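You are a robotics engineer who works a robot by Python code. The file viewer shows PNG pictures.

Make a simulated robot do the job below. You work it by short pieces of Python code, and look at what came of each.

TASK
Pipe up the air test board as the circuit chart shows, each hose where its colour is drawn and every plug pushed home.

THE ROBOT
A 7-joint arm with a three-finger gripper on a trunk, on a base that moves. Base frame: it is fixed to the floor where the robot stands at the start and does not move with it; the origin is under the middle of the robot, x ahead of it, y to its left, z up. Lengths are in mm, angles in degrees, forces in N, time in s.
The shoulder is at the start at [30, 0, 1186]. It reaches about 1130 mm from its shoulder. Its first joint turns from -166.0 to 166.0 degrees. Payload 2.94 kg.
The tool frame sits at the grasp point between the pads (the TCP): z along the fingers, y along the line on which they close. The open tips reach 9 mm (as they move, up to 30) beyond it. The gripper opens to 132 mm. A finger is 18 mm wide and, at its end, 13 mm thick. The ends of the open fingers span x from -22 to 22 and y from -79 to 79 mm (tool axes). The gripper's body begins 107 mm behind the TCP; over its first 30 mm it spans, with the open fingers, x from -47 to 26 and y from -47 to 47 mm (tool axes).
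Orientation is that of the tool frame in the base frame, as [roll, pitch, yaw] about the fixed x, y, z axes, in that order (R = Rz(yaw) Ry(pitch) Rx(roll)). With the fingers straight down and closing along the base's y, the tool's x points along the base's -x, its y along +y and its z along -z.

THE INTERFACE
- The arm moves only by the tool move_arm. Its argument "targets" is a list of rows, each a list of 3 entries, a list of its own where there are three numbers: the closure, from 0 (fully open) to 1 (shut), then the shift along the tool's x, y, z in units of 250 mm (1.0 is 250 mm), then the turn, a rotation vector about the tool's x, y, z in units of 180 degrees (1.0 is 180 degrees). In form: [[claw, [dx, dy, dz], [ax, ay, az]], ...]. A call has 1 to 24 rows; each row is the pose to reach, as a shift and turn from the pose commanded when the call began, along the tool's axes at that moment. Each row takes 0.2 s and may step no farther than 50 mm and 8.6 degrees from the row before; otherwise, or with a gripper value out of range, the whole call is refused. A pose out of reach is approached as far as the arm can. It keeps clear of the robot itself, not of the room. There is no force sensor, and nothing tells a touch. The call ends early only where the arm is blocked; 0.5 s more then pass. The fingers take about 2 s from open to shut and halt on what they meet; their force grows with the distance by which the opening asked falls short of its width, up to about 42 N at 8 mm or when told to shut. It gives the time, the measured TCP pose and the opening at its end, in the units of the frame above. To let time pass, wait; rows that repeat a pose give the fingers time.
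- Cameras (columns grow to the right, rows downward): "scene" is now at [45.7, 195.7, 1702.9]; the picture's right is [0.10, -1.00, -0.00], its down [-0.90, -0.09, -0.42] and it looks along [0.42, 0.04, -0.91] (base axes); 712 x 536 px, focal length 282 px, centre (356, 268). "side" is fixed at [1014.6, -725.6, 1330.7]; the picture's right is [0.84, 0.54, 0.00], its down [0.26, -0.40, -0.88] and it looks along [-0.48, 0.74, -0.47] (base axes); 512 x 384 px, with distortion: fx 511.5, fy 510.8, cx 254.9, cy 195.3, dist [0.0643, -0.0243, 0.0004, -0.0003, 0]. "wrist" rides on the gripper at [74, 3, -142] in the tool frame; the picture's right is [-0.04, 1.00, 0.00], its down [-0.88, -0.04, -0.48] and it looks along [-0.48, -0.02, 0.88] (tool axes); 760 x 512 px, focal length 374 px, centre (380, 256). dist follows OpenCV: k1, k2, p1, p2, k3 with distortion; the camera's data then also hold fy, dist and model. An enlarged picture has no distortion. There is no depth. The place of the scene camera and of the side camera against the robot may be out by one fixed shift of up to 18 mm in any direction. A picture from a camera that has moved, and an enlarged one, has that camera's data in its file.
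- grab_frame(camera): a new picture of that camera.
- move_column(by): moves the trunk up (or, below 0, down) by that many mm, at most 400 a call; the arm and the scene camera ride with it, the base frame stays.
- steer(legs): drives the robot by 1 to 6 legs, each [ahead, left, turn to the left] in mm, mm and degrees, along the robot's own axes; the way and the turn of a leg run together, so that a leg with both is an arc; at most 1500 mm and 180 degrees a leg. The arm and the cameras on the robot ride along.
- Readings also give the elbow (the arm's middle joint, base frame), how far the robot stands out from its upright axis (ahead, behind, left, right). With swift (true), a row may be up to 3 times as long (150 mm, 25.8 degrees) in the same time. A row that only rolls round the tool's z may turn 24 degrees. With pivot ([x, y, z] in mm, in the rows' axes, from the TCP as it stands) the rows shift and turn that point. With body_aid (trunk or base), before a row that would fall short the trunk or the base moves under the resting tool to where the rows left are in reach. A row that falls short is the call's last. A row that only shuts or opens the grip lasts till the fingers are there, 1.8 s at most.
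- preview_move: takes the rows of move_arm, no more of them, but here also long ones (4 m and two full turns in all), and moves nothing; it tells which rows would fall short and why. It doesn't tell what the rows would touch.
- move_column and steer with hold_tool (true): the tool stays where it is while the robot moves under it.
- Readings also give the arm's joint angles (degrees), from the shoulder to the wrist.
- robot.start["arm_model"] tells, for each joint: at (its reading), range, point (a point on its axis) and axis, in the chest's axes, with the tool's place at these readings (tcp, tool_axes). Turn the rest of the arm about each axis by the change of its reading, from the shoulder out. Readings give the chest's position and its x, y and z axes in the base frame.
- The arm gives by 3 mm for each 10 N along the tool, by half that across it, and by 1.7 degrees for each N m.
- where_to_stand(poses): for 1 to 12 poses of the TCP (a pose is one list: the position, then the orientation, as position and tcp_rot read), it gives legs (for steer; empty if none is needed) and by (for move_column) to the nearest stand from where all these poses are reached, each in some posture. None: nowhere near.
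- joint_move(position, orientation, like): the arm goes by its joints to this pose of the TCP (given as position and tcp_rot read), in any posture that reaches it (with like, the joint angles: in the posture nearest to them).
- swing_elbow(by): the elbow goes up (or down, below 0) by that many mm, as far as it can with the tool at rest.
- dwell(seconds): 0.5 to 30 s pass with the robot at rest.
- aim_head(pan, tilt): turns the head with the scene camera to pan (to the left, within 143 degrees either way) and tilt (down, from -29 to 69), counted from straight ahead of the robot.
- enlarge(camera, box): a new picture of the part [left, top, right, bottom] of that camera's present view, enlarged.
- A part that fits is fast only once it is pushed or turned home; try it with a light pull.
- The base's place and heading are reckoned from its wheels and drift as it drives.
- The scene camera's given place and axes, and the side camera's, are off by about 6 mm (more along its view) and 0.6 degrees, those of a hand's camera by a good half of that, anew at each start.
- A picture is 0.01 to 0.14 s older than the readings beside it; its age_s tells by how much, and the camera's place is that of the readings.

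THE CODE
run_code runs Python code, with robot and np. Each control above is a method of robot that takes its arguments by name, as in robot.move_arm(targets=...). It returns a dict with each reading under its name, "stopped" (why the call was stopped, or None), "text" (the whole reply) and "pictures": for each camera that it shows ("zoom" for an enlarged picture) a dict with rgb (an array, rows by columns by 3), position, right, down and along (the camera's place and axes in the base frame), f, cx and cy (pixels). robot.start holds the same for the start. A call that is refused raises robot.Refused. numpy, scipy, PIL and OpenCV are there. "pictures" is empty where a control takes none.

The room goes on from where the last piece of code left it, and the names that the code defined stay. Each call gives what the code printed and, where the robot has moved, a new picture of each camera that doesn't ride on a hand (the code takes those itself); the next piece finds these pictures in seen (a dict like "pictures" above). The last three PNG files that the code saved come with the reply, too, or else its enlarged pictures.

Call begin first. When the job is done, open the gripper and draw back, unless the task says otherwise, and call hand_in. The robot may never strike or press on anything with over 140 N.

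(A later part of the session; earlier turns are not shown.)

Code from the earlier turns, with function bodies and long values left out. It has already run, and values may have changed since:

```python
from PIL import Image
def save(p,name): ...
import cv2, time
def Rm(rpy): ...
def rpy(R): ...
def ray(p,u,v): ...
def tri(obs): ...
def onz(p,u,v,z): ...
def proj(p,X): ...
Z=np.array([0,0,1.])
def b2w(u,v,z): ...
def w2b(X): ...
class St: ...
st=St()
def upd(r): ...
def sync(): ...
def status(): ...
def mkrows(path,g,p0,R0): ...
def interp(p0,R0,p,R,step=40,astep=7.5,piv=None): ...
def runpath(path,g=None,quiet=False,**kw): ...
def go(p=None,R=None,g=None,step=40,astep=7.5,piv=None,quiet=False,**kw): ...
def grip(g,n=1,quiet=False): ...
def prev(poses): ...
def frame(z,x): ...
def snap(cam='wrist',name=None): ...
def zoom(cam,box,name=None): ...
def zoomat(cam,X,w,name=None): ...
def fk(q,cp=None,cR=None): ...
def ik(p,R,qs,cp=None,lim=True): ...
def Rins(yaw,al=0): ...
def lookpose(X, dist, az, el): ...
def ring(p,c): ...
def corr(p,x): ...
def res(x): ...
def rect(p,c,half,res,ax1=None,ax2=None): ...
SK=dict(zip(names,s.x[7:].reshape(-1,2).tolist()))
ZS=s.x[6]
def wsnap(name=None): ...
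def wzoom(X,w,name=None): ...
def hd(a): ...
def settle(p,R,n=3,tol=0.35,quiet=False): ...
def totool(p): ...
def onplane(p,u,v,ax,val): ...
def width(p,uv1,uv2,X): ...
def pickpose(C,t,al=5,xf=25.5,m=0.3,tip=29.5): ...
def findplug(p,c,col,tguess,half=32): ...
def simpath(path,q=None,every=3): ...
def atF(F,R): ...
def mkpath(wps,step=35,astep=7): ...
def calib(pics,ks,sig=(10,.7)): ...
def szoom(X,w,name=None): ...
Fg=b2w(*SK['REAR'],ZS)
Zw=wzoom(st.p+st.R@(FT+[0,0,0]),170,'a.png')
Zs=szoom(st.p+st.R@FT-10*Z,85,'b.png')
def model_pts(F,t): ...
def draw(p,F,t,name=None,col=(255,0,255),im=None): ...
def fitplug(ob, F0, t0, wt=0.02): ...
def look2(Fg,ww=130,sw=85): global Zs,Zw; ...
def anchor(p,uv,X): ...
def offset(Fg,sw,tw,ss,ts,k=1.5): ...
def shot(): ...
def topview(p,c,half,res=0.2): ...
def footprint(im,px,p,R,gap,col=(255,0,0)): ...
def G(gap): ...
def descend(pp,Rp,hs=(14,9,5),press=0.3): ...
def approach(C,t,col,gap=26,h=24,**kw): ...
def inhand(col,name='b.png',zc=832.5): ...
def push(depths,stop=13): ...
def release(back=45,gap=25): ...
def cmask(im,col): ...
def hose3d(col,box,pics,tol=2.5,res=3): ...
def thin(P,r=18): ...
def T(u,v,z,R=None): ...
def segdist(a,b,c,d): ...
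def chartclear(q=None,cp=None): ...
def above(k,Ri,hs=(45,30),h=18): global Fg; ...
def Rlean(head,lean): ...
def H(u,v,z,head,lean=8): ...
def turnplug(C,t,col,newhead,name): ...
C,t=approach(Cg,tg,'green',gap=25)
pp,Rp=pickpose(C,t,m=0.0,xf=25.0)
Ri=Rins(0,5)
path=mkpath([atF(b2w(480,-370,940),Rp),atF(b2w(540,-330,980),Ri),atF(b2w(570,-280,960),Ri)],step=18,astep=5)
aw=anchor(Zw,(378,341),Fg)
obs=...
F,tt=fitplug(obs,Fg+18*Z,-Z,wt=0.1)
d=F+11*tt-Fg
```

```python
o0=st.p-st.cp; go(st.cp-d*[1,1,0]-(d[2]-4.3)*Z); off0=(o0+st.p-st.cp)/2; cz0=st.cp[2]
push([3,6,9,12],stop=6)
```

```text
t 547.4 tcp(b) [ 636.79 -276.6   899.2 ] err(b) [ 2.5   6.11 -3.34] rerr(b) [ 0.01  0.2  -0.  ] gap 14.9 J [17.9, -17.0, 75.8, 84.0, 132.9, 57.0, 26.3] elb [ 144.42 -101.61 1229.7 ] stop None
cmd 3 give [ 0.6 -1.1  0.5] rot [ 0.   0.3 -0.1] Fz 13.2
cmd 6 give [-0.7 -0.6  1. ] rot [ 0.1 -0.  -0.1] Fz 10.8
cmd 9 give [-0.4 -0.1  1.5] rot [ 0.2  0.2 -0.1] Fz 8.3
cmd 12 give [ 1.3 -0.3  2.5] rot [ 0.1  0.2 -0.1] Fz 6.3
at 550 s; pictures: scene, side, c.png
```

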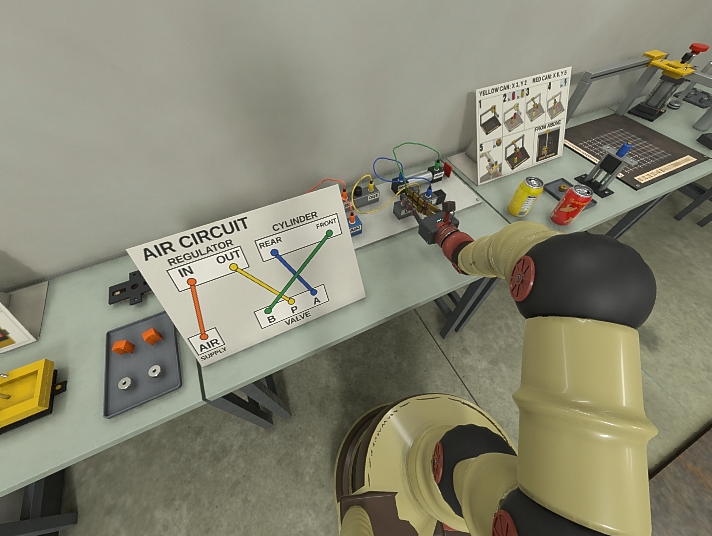

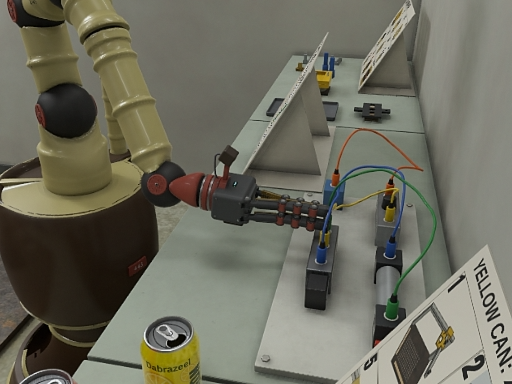

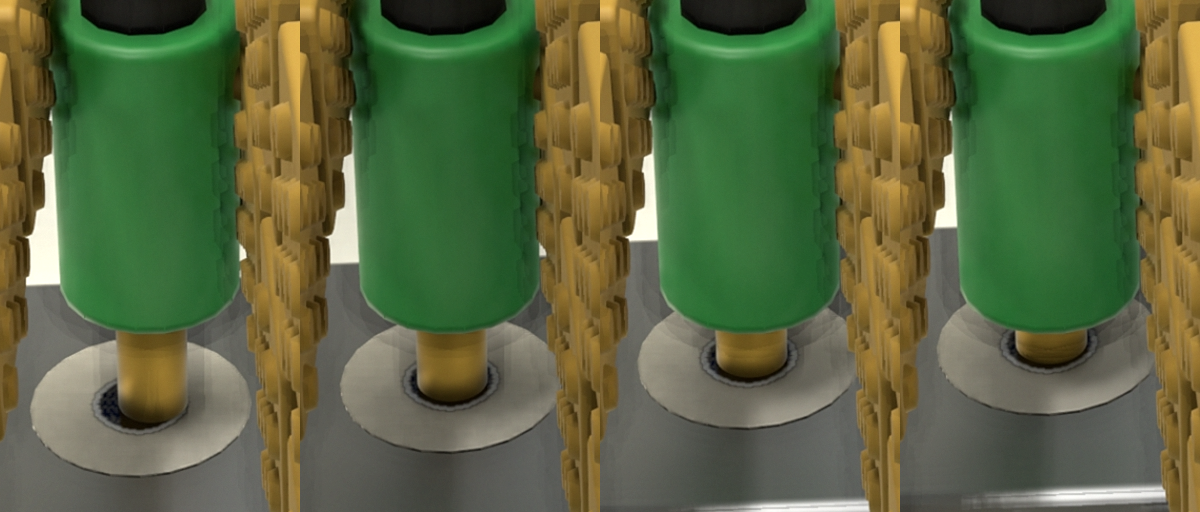

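```python
push([15,18,21,23,25,27],stop=10.5); look2(Fg)
```

```text
cmd 15 give [ 0.  -0.5  5.1] rot [ 0. -0. -0.] Fz 5.9
cmd 18 give [0.3 0.1 5.3] rot [ 0.  -0.6  0.1] Fz 3.4
cmd 21 give [ 1.1 -0.2  4.9] rot [ 0.  -0.6 -0.1] Fz -0.0
cmd 23 give [ 1.1 -0.2  6.8] rot [-0.  -0.6  0.1] Fz -0.1
cmd 25 give [ 1.  -0.3  8.7] rot [-0.  -0.8  0.2] Fz -0.1
cmd 27 give [ 1.  -0.3 10.5] rot [-0.1 -1.   0.1] Fz -0.2
at 552 s; pictures: scene, side, c.png, a.png, b.png
```

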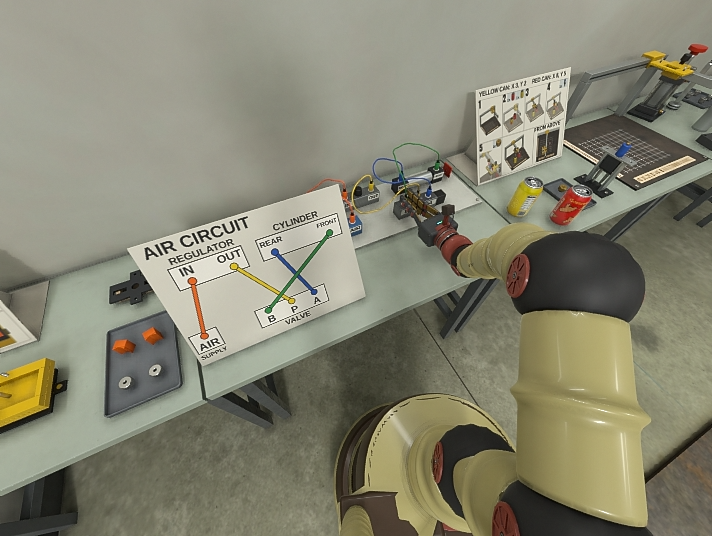

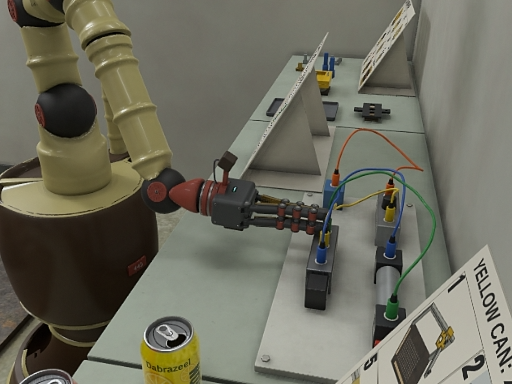

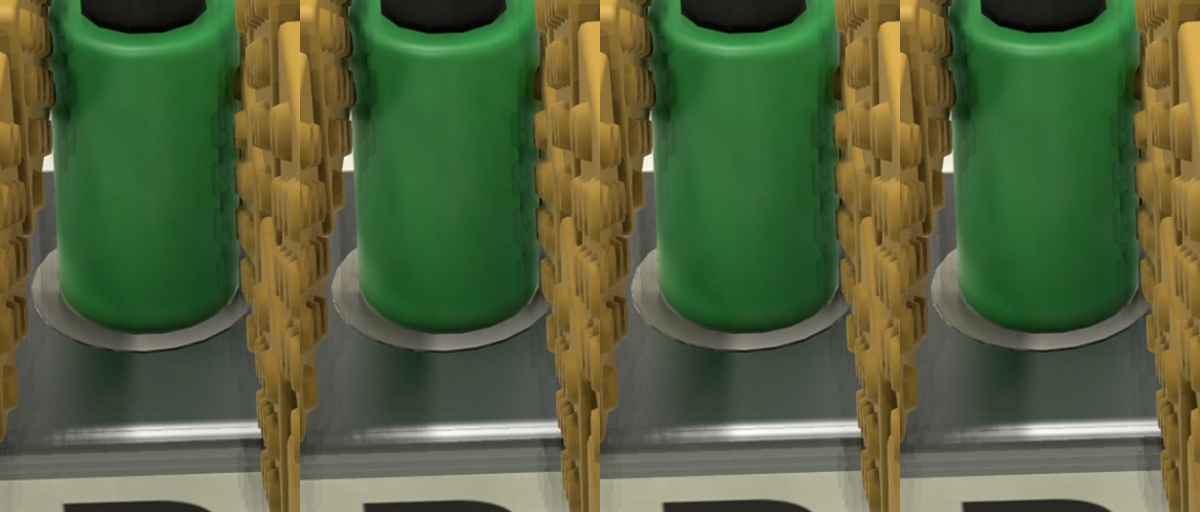

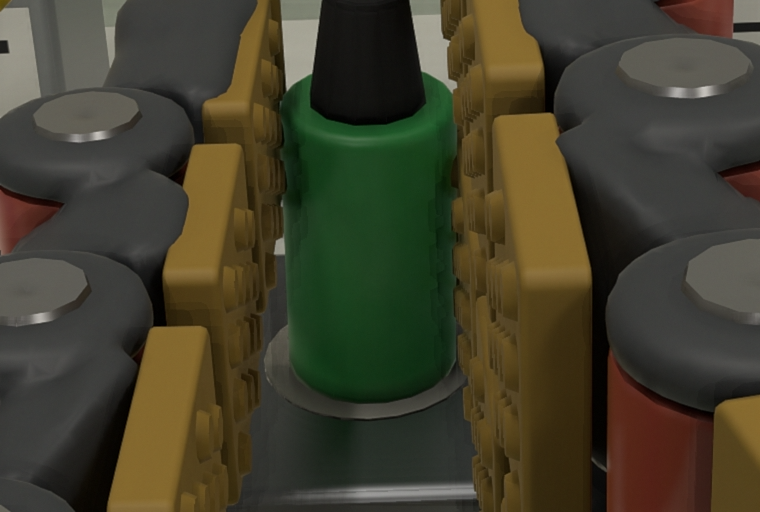

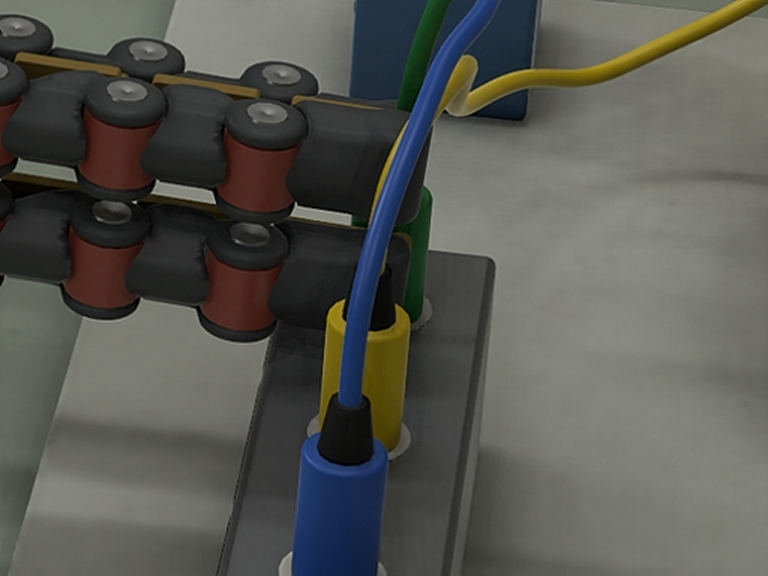

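```python
release(gap=23)
```

```text
pull: rose -0.1 give [ 1.7 -0.5 -3.1]
t 557.0 tcp(b) [ 592.09 -278.41  887.8 ] err(b) [ 2.8   4.3  -1.27] rerr(b) [ 0.03 -0.   -0.1 ] gap 23.0 J [22.0, -20.1, 77.1, 89.3, 130.2, 61.4, 25.1] elb [ 129.41  -99.8  1232.7 ] stop None
at 557 s; pictures: scene, side, c.png, a.png, b.png
```

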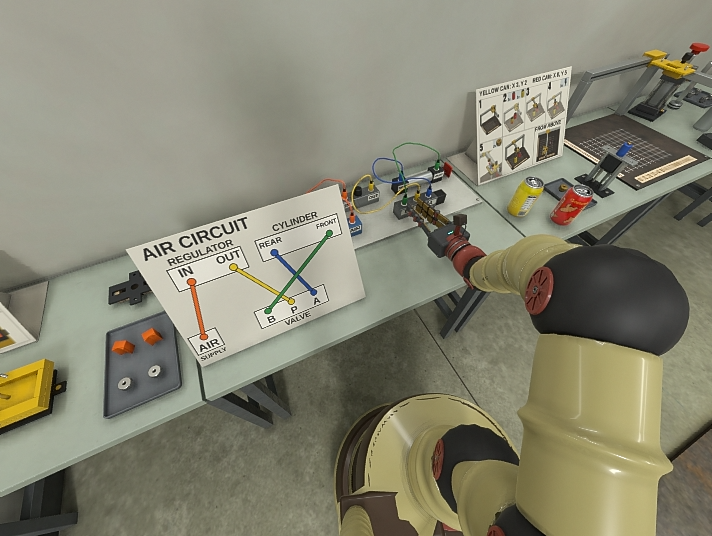

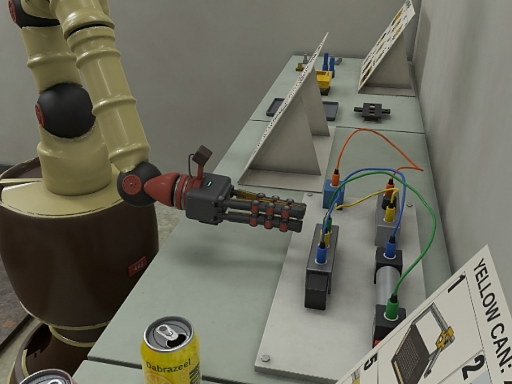

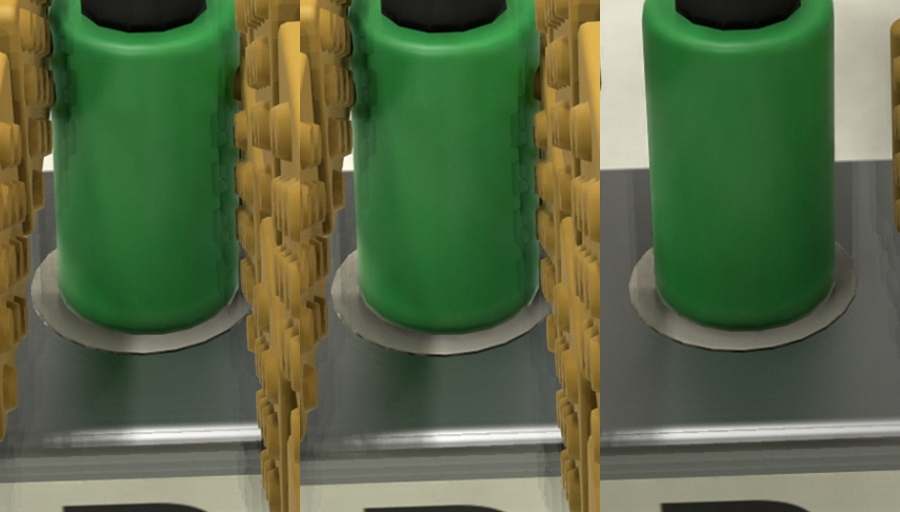

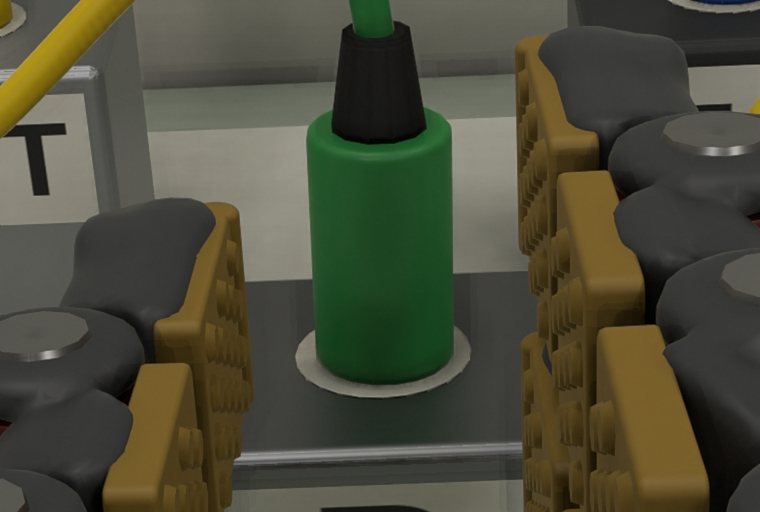

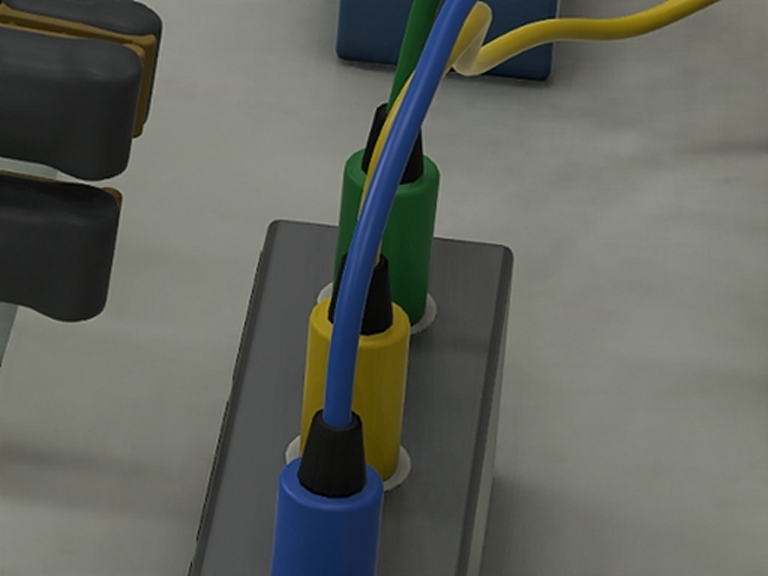

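```python
runpath(mkpath([atF(b2w(580,-277,900),Ri),atF(b2w(540,-290,960),Ri)],step=25))
grip(0.0,2)
status()
w=robot.grab_frame(camera='wrist')['pictures']['wrist']
Image.fromarray(np.clip(w['rgb']*1.2,0,255).astype('uint8')).resize((1520,1024),Image.LANCZOS).save('a.png')
Image.fromarray(zoom('scene',[300,130,480,265])['rgb']).resize((1068,804),Image.LANCZOS).save('b.png')
Image.fromarray(zoom('side',[250,120,480,340])['rgb']).save('c.png')
```

```text
t 558.6 tcp(b) [ 517.83 -286.02  985.8 ] err(b) [ 1.98  3.98 -3.42] rerr(b) [-0.01  0.1  -0.1 ] gap 23.0 J [30.8, -32.5, 67.0, 102.6, 117.3, 60.7, 37.4] elb [  52.02  -40.67 1284.9 ] stop None
t 560.8 tcp(b) [ 518.04 -285.46  985.6 ] err(b) [ 2.19  4.54 -3.62] rerr(b) [-0.14  0.1  -0.09] gap 131.8 J [30.8, -32.6, 67.0, 102.7, 117.3, 60.7, 37.2] elb [  52.02  -40.67 1284.9 ] stop None
t 560.8 tcp(b) [ 518.04 -285.46  985.6 ] err(b) [ 2.19  4.54 -3.62] rerr(b) [-0.14  0.1  -0.09] gap 131.8 J [30.8, -32.6, 67.0, 102.7, 117.3, 60.7, 37.2] elb [  52.02  -40.67 1284.9 ] stop None
at 561 s; pictures: scene, side, a.png, b.png, c.png
```

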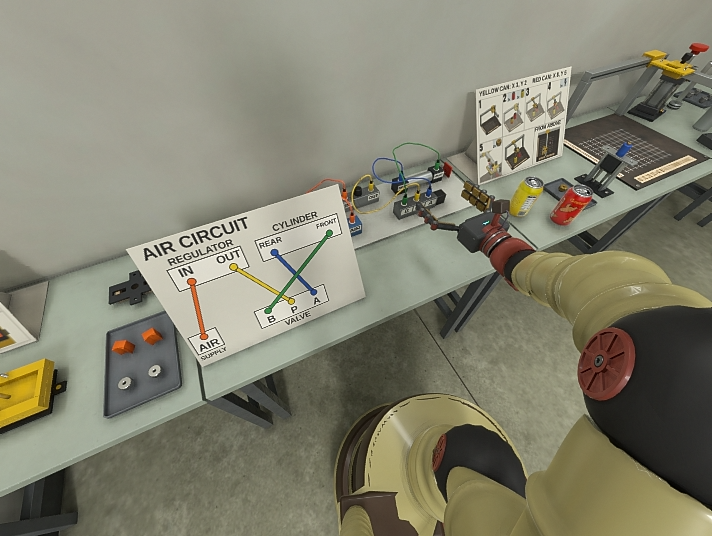

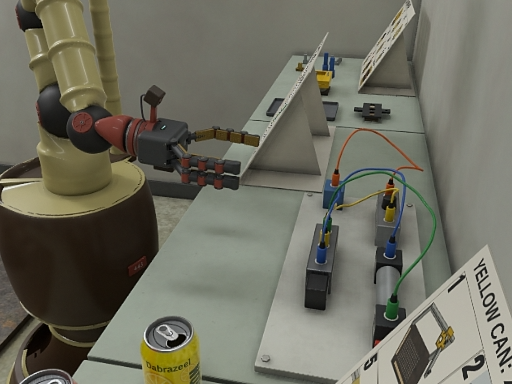

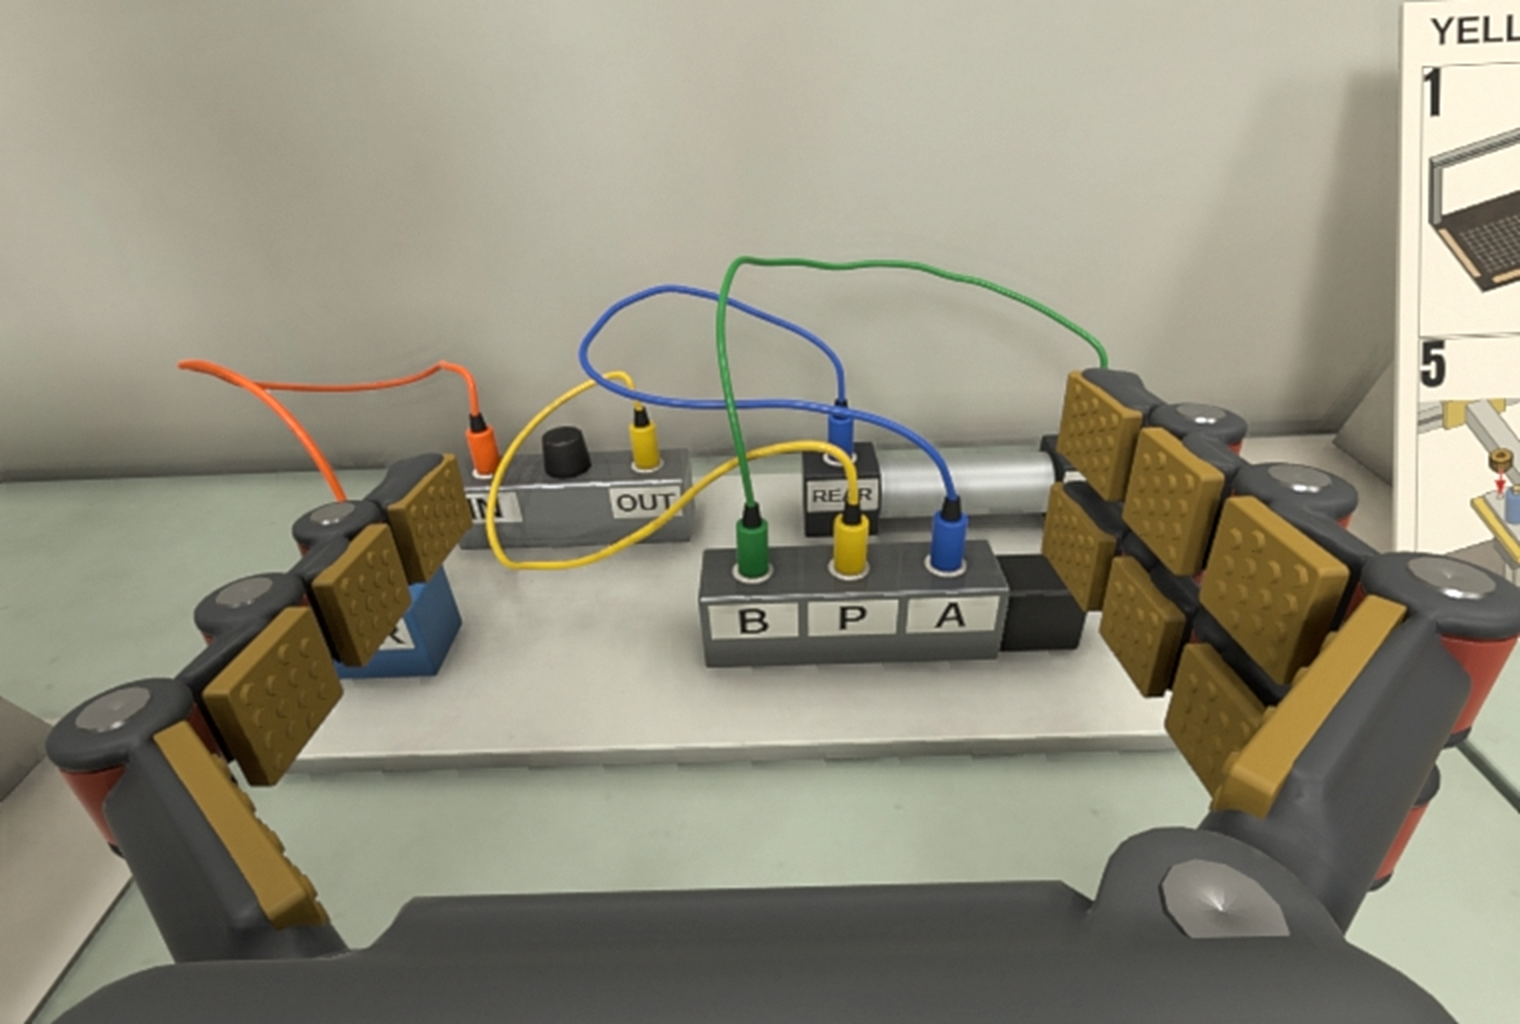

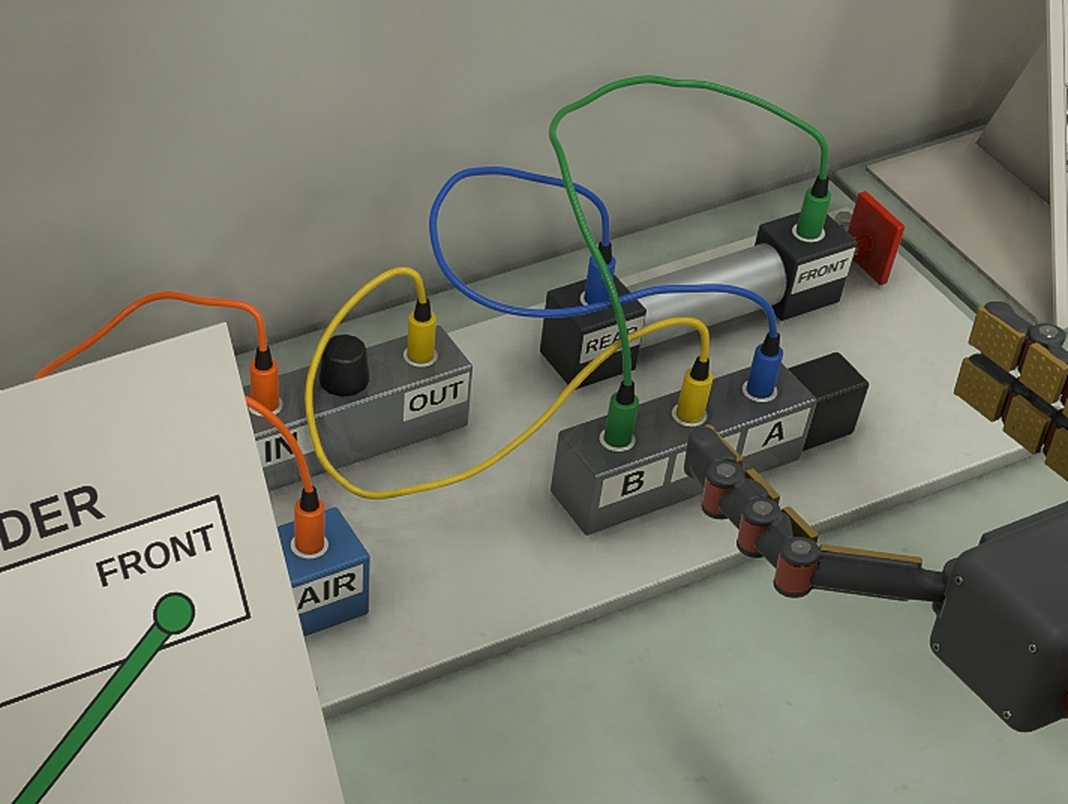

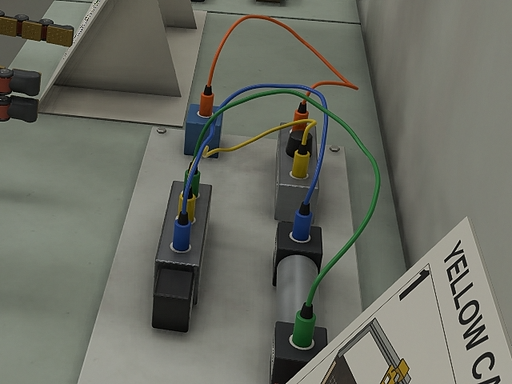

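```python
go(st.cp+70*Z,step=25)
robot.dwell(seconds=5)
w=robot.grab_frame(camera='wrist')['pictures']['wrist']
sc=robot.grab_frame(camera='scene')['pictures']['scene']
sd=robot.grab_frame(camera='side')['pictures']['side']
def skp(k):
    s=np.array(SK[k],float)
    return b2w(s[0],s[1],ZS) if len(s)==2 else s
print(SK)
rows=[]
for cam,p,hw in (('wrist',w,32),('side',sd,24)):
    ims=[]
    for k in ['AIR','IN','OUT','P','REAR','A','FRONT','B']:
        u,v=proj(p,skp(k)+14*Z)
        z=zoom(cam,[int(u-hw),int(v-hw*0.72),int(u+hw),int(v+hw*0.72)])['rgb']
        h,wd=z.shape[:2]
        z=z[:,wd//2-h//3:wd//2+h//3]
        z=cv2.resize(np.clip(z*1.3,0,255).astype('uint8'),(190,285),interpolation=cv2.INTER_AREA)
        z=np.ascontiguousarray(z);cv2.putText(z,k,(4,20),0,0.7,(255,255,255),2)
        ims.append(z)
    rows.append(np.hstack(ims))
Image.fromarray(np.vstack(rows)).save('a.png')
Image.fromarray(np.clip(w['rgb']*1.2,0,255).astype('uint8')).resize((1520,1024),Image.LANCZOS).save('b.png')
s0=robot.start['pictures']['side']['rgb']
Image.fromarray(np.hstack([s0,sd['rgb']])).resize((1536,576),Image.LANCZOS).save('c.png')
```

```text
t 561.9 tcp(b) [ 518.47 -284.87 1056.9 ] err(b) [ 2.62  5.13 -2.32] rerr(b) [-0.12  0.3  -0.19] gap 131.8 J [30.7, -34.9, 59.5, 103.8, 112.5, 56.9, 46.5] elb [  28.4    -9.12 1306.2 ] stop None
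{'A': [659.4530212343831, -367.273103116737], 'P': [659.466690164273, -322.35752829809365], 'B': [659.6048672537837, -277.2786946628492], 'REAR': [764.5176913841086, -327.4389253213024], 'FRONT': [764.2360482500621, -471.9990467093525], 'AIR': [659.7881150528759, -97.45322122338177], 'IN': [764.73020732161, -120.48970933421174], 'OUT': [764.4893340399133, -214.67565694092687]}
at 567 s; pictures: scene, side, a.png, b.png, c.png
```

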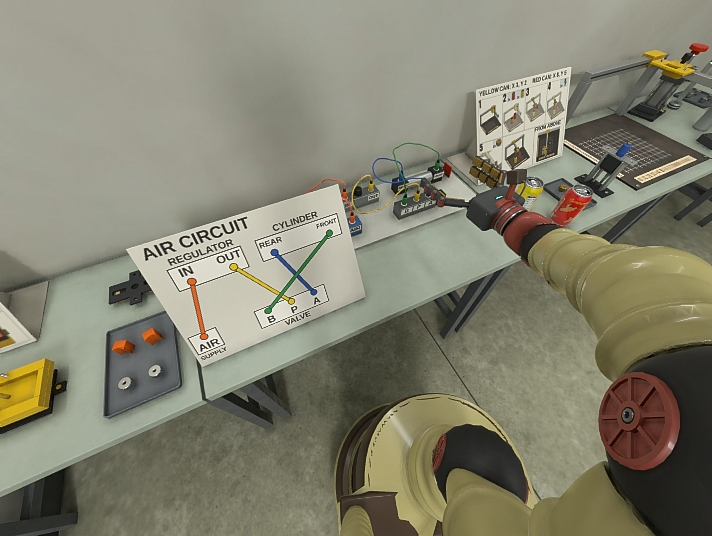

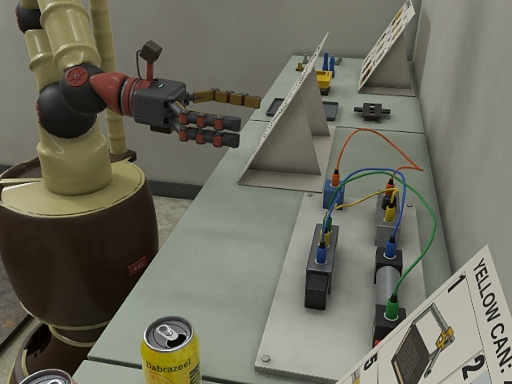

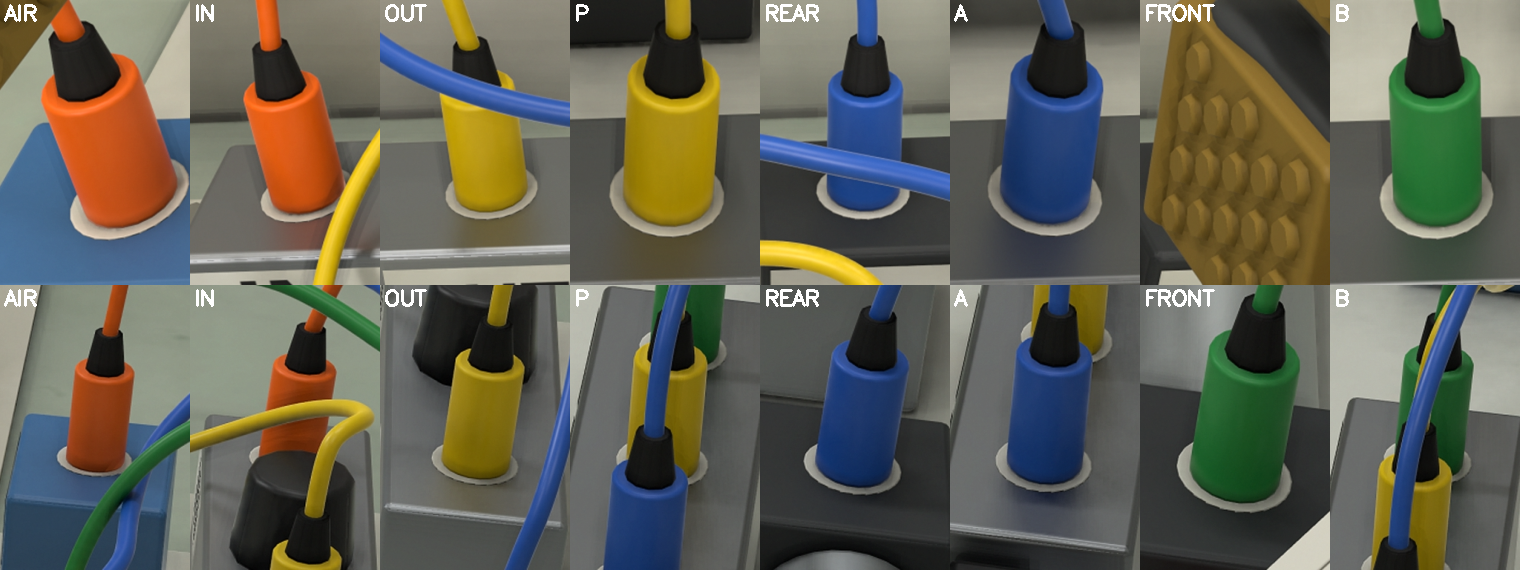

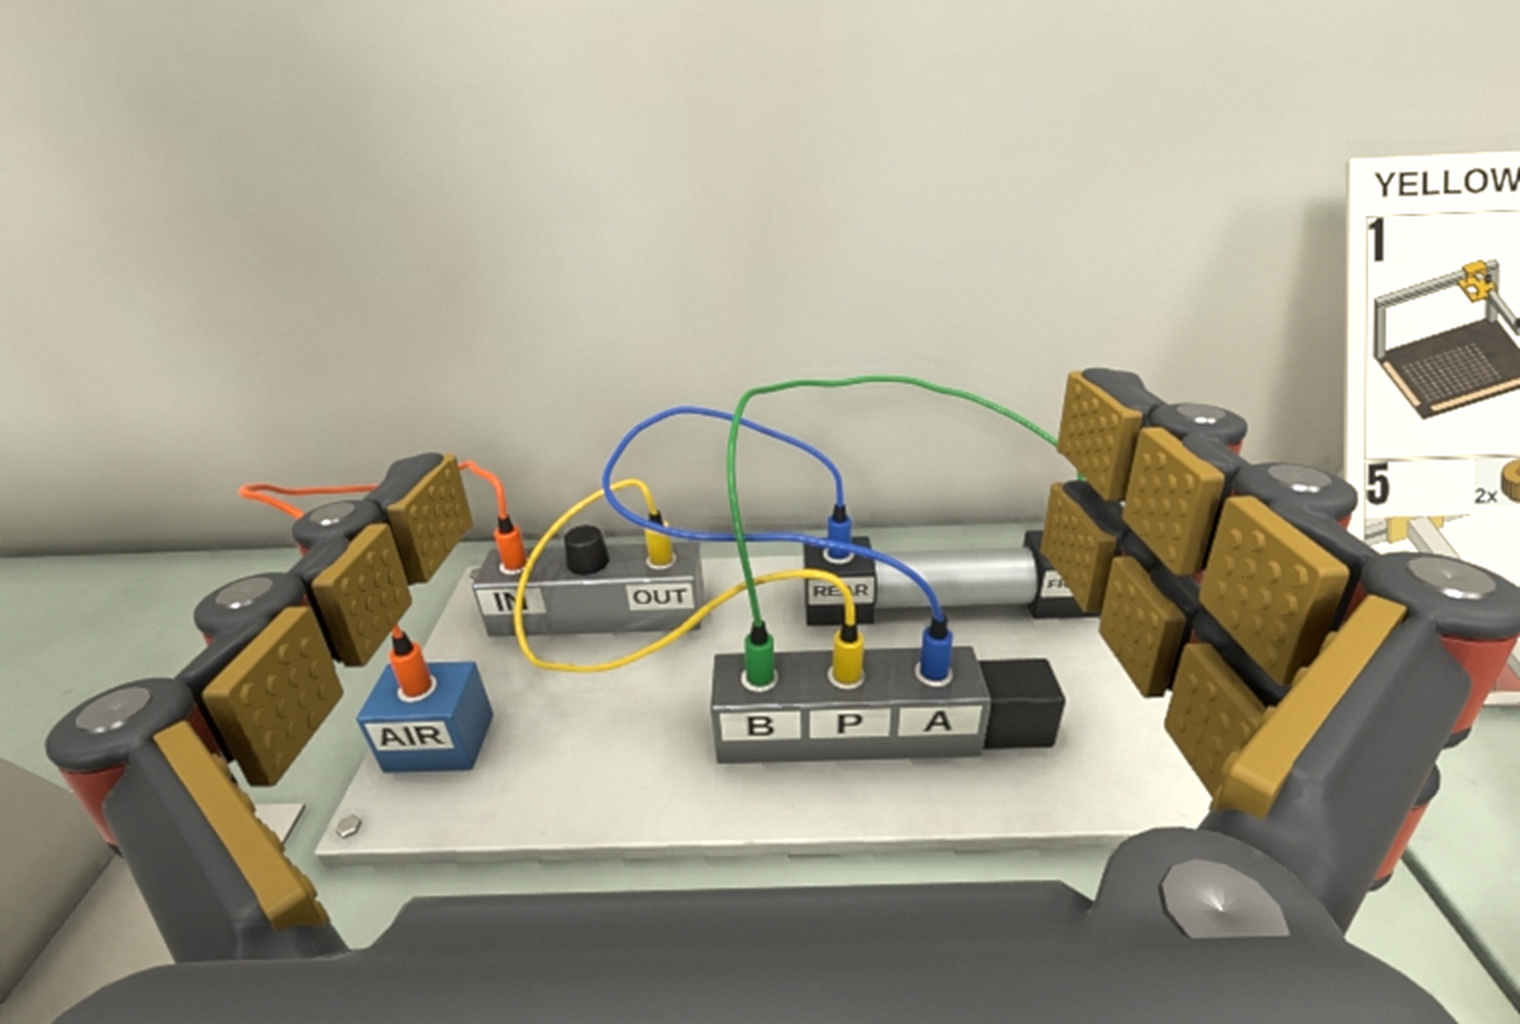

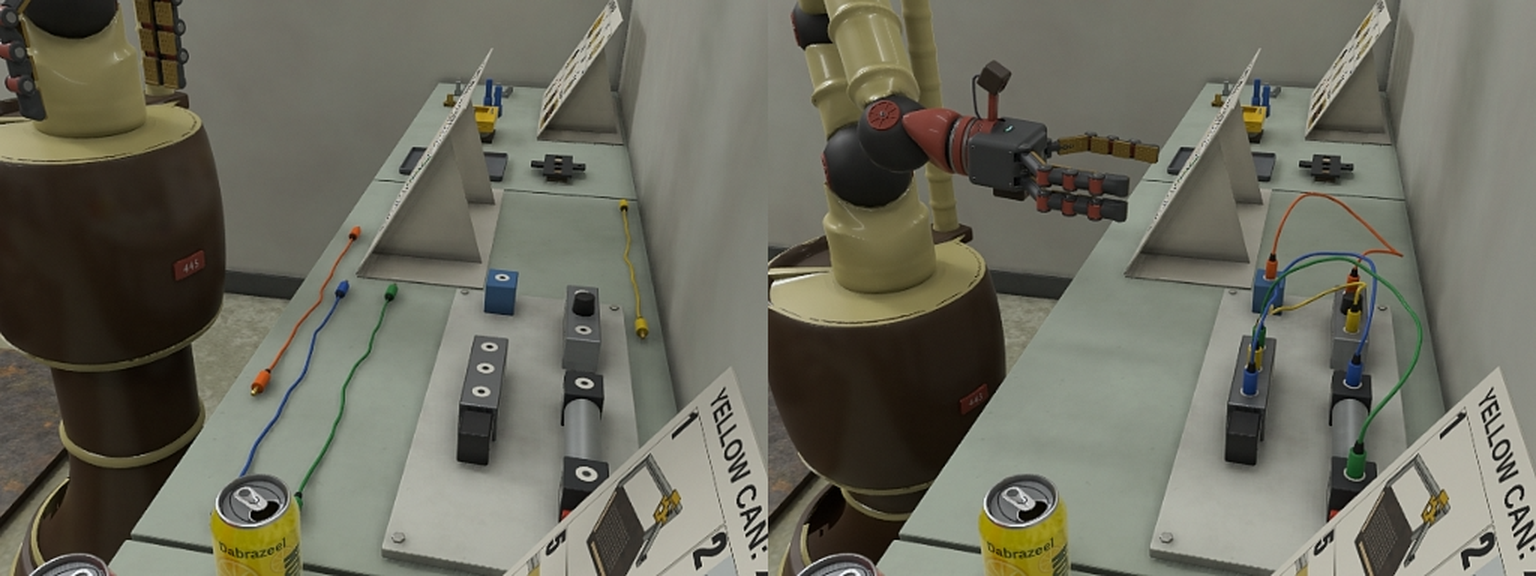

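Request:
hand_in()

```text
Handed in.
```

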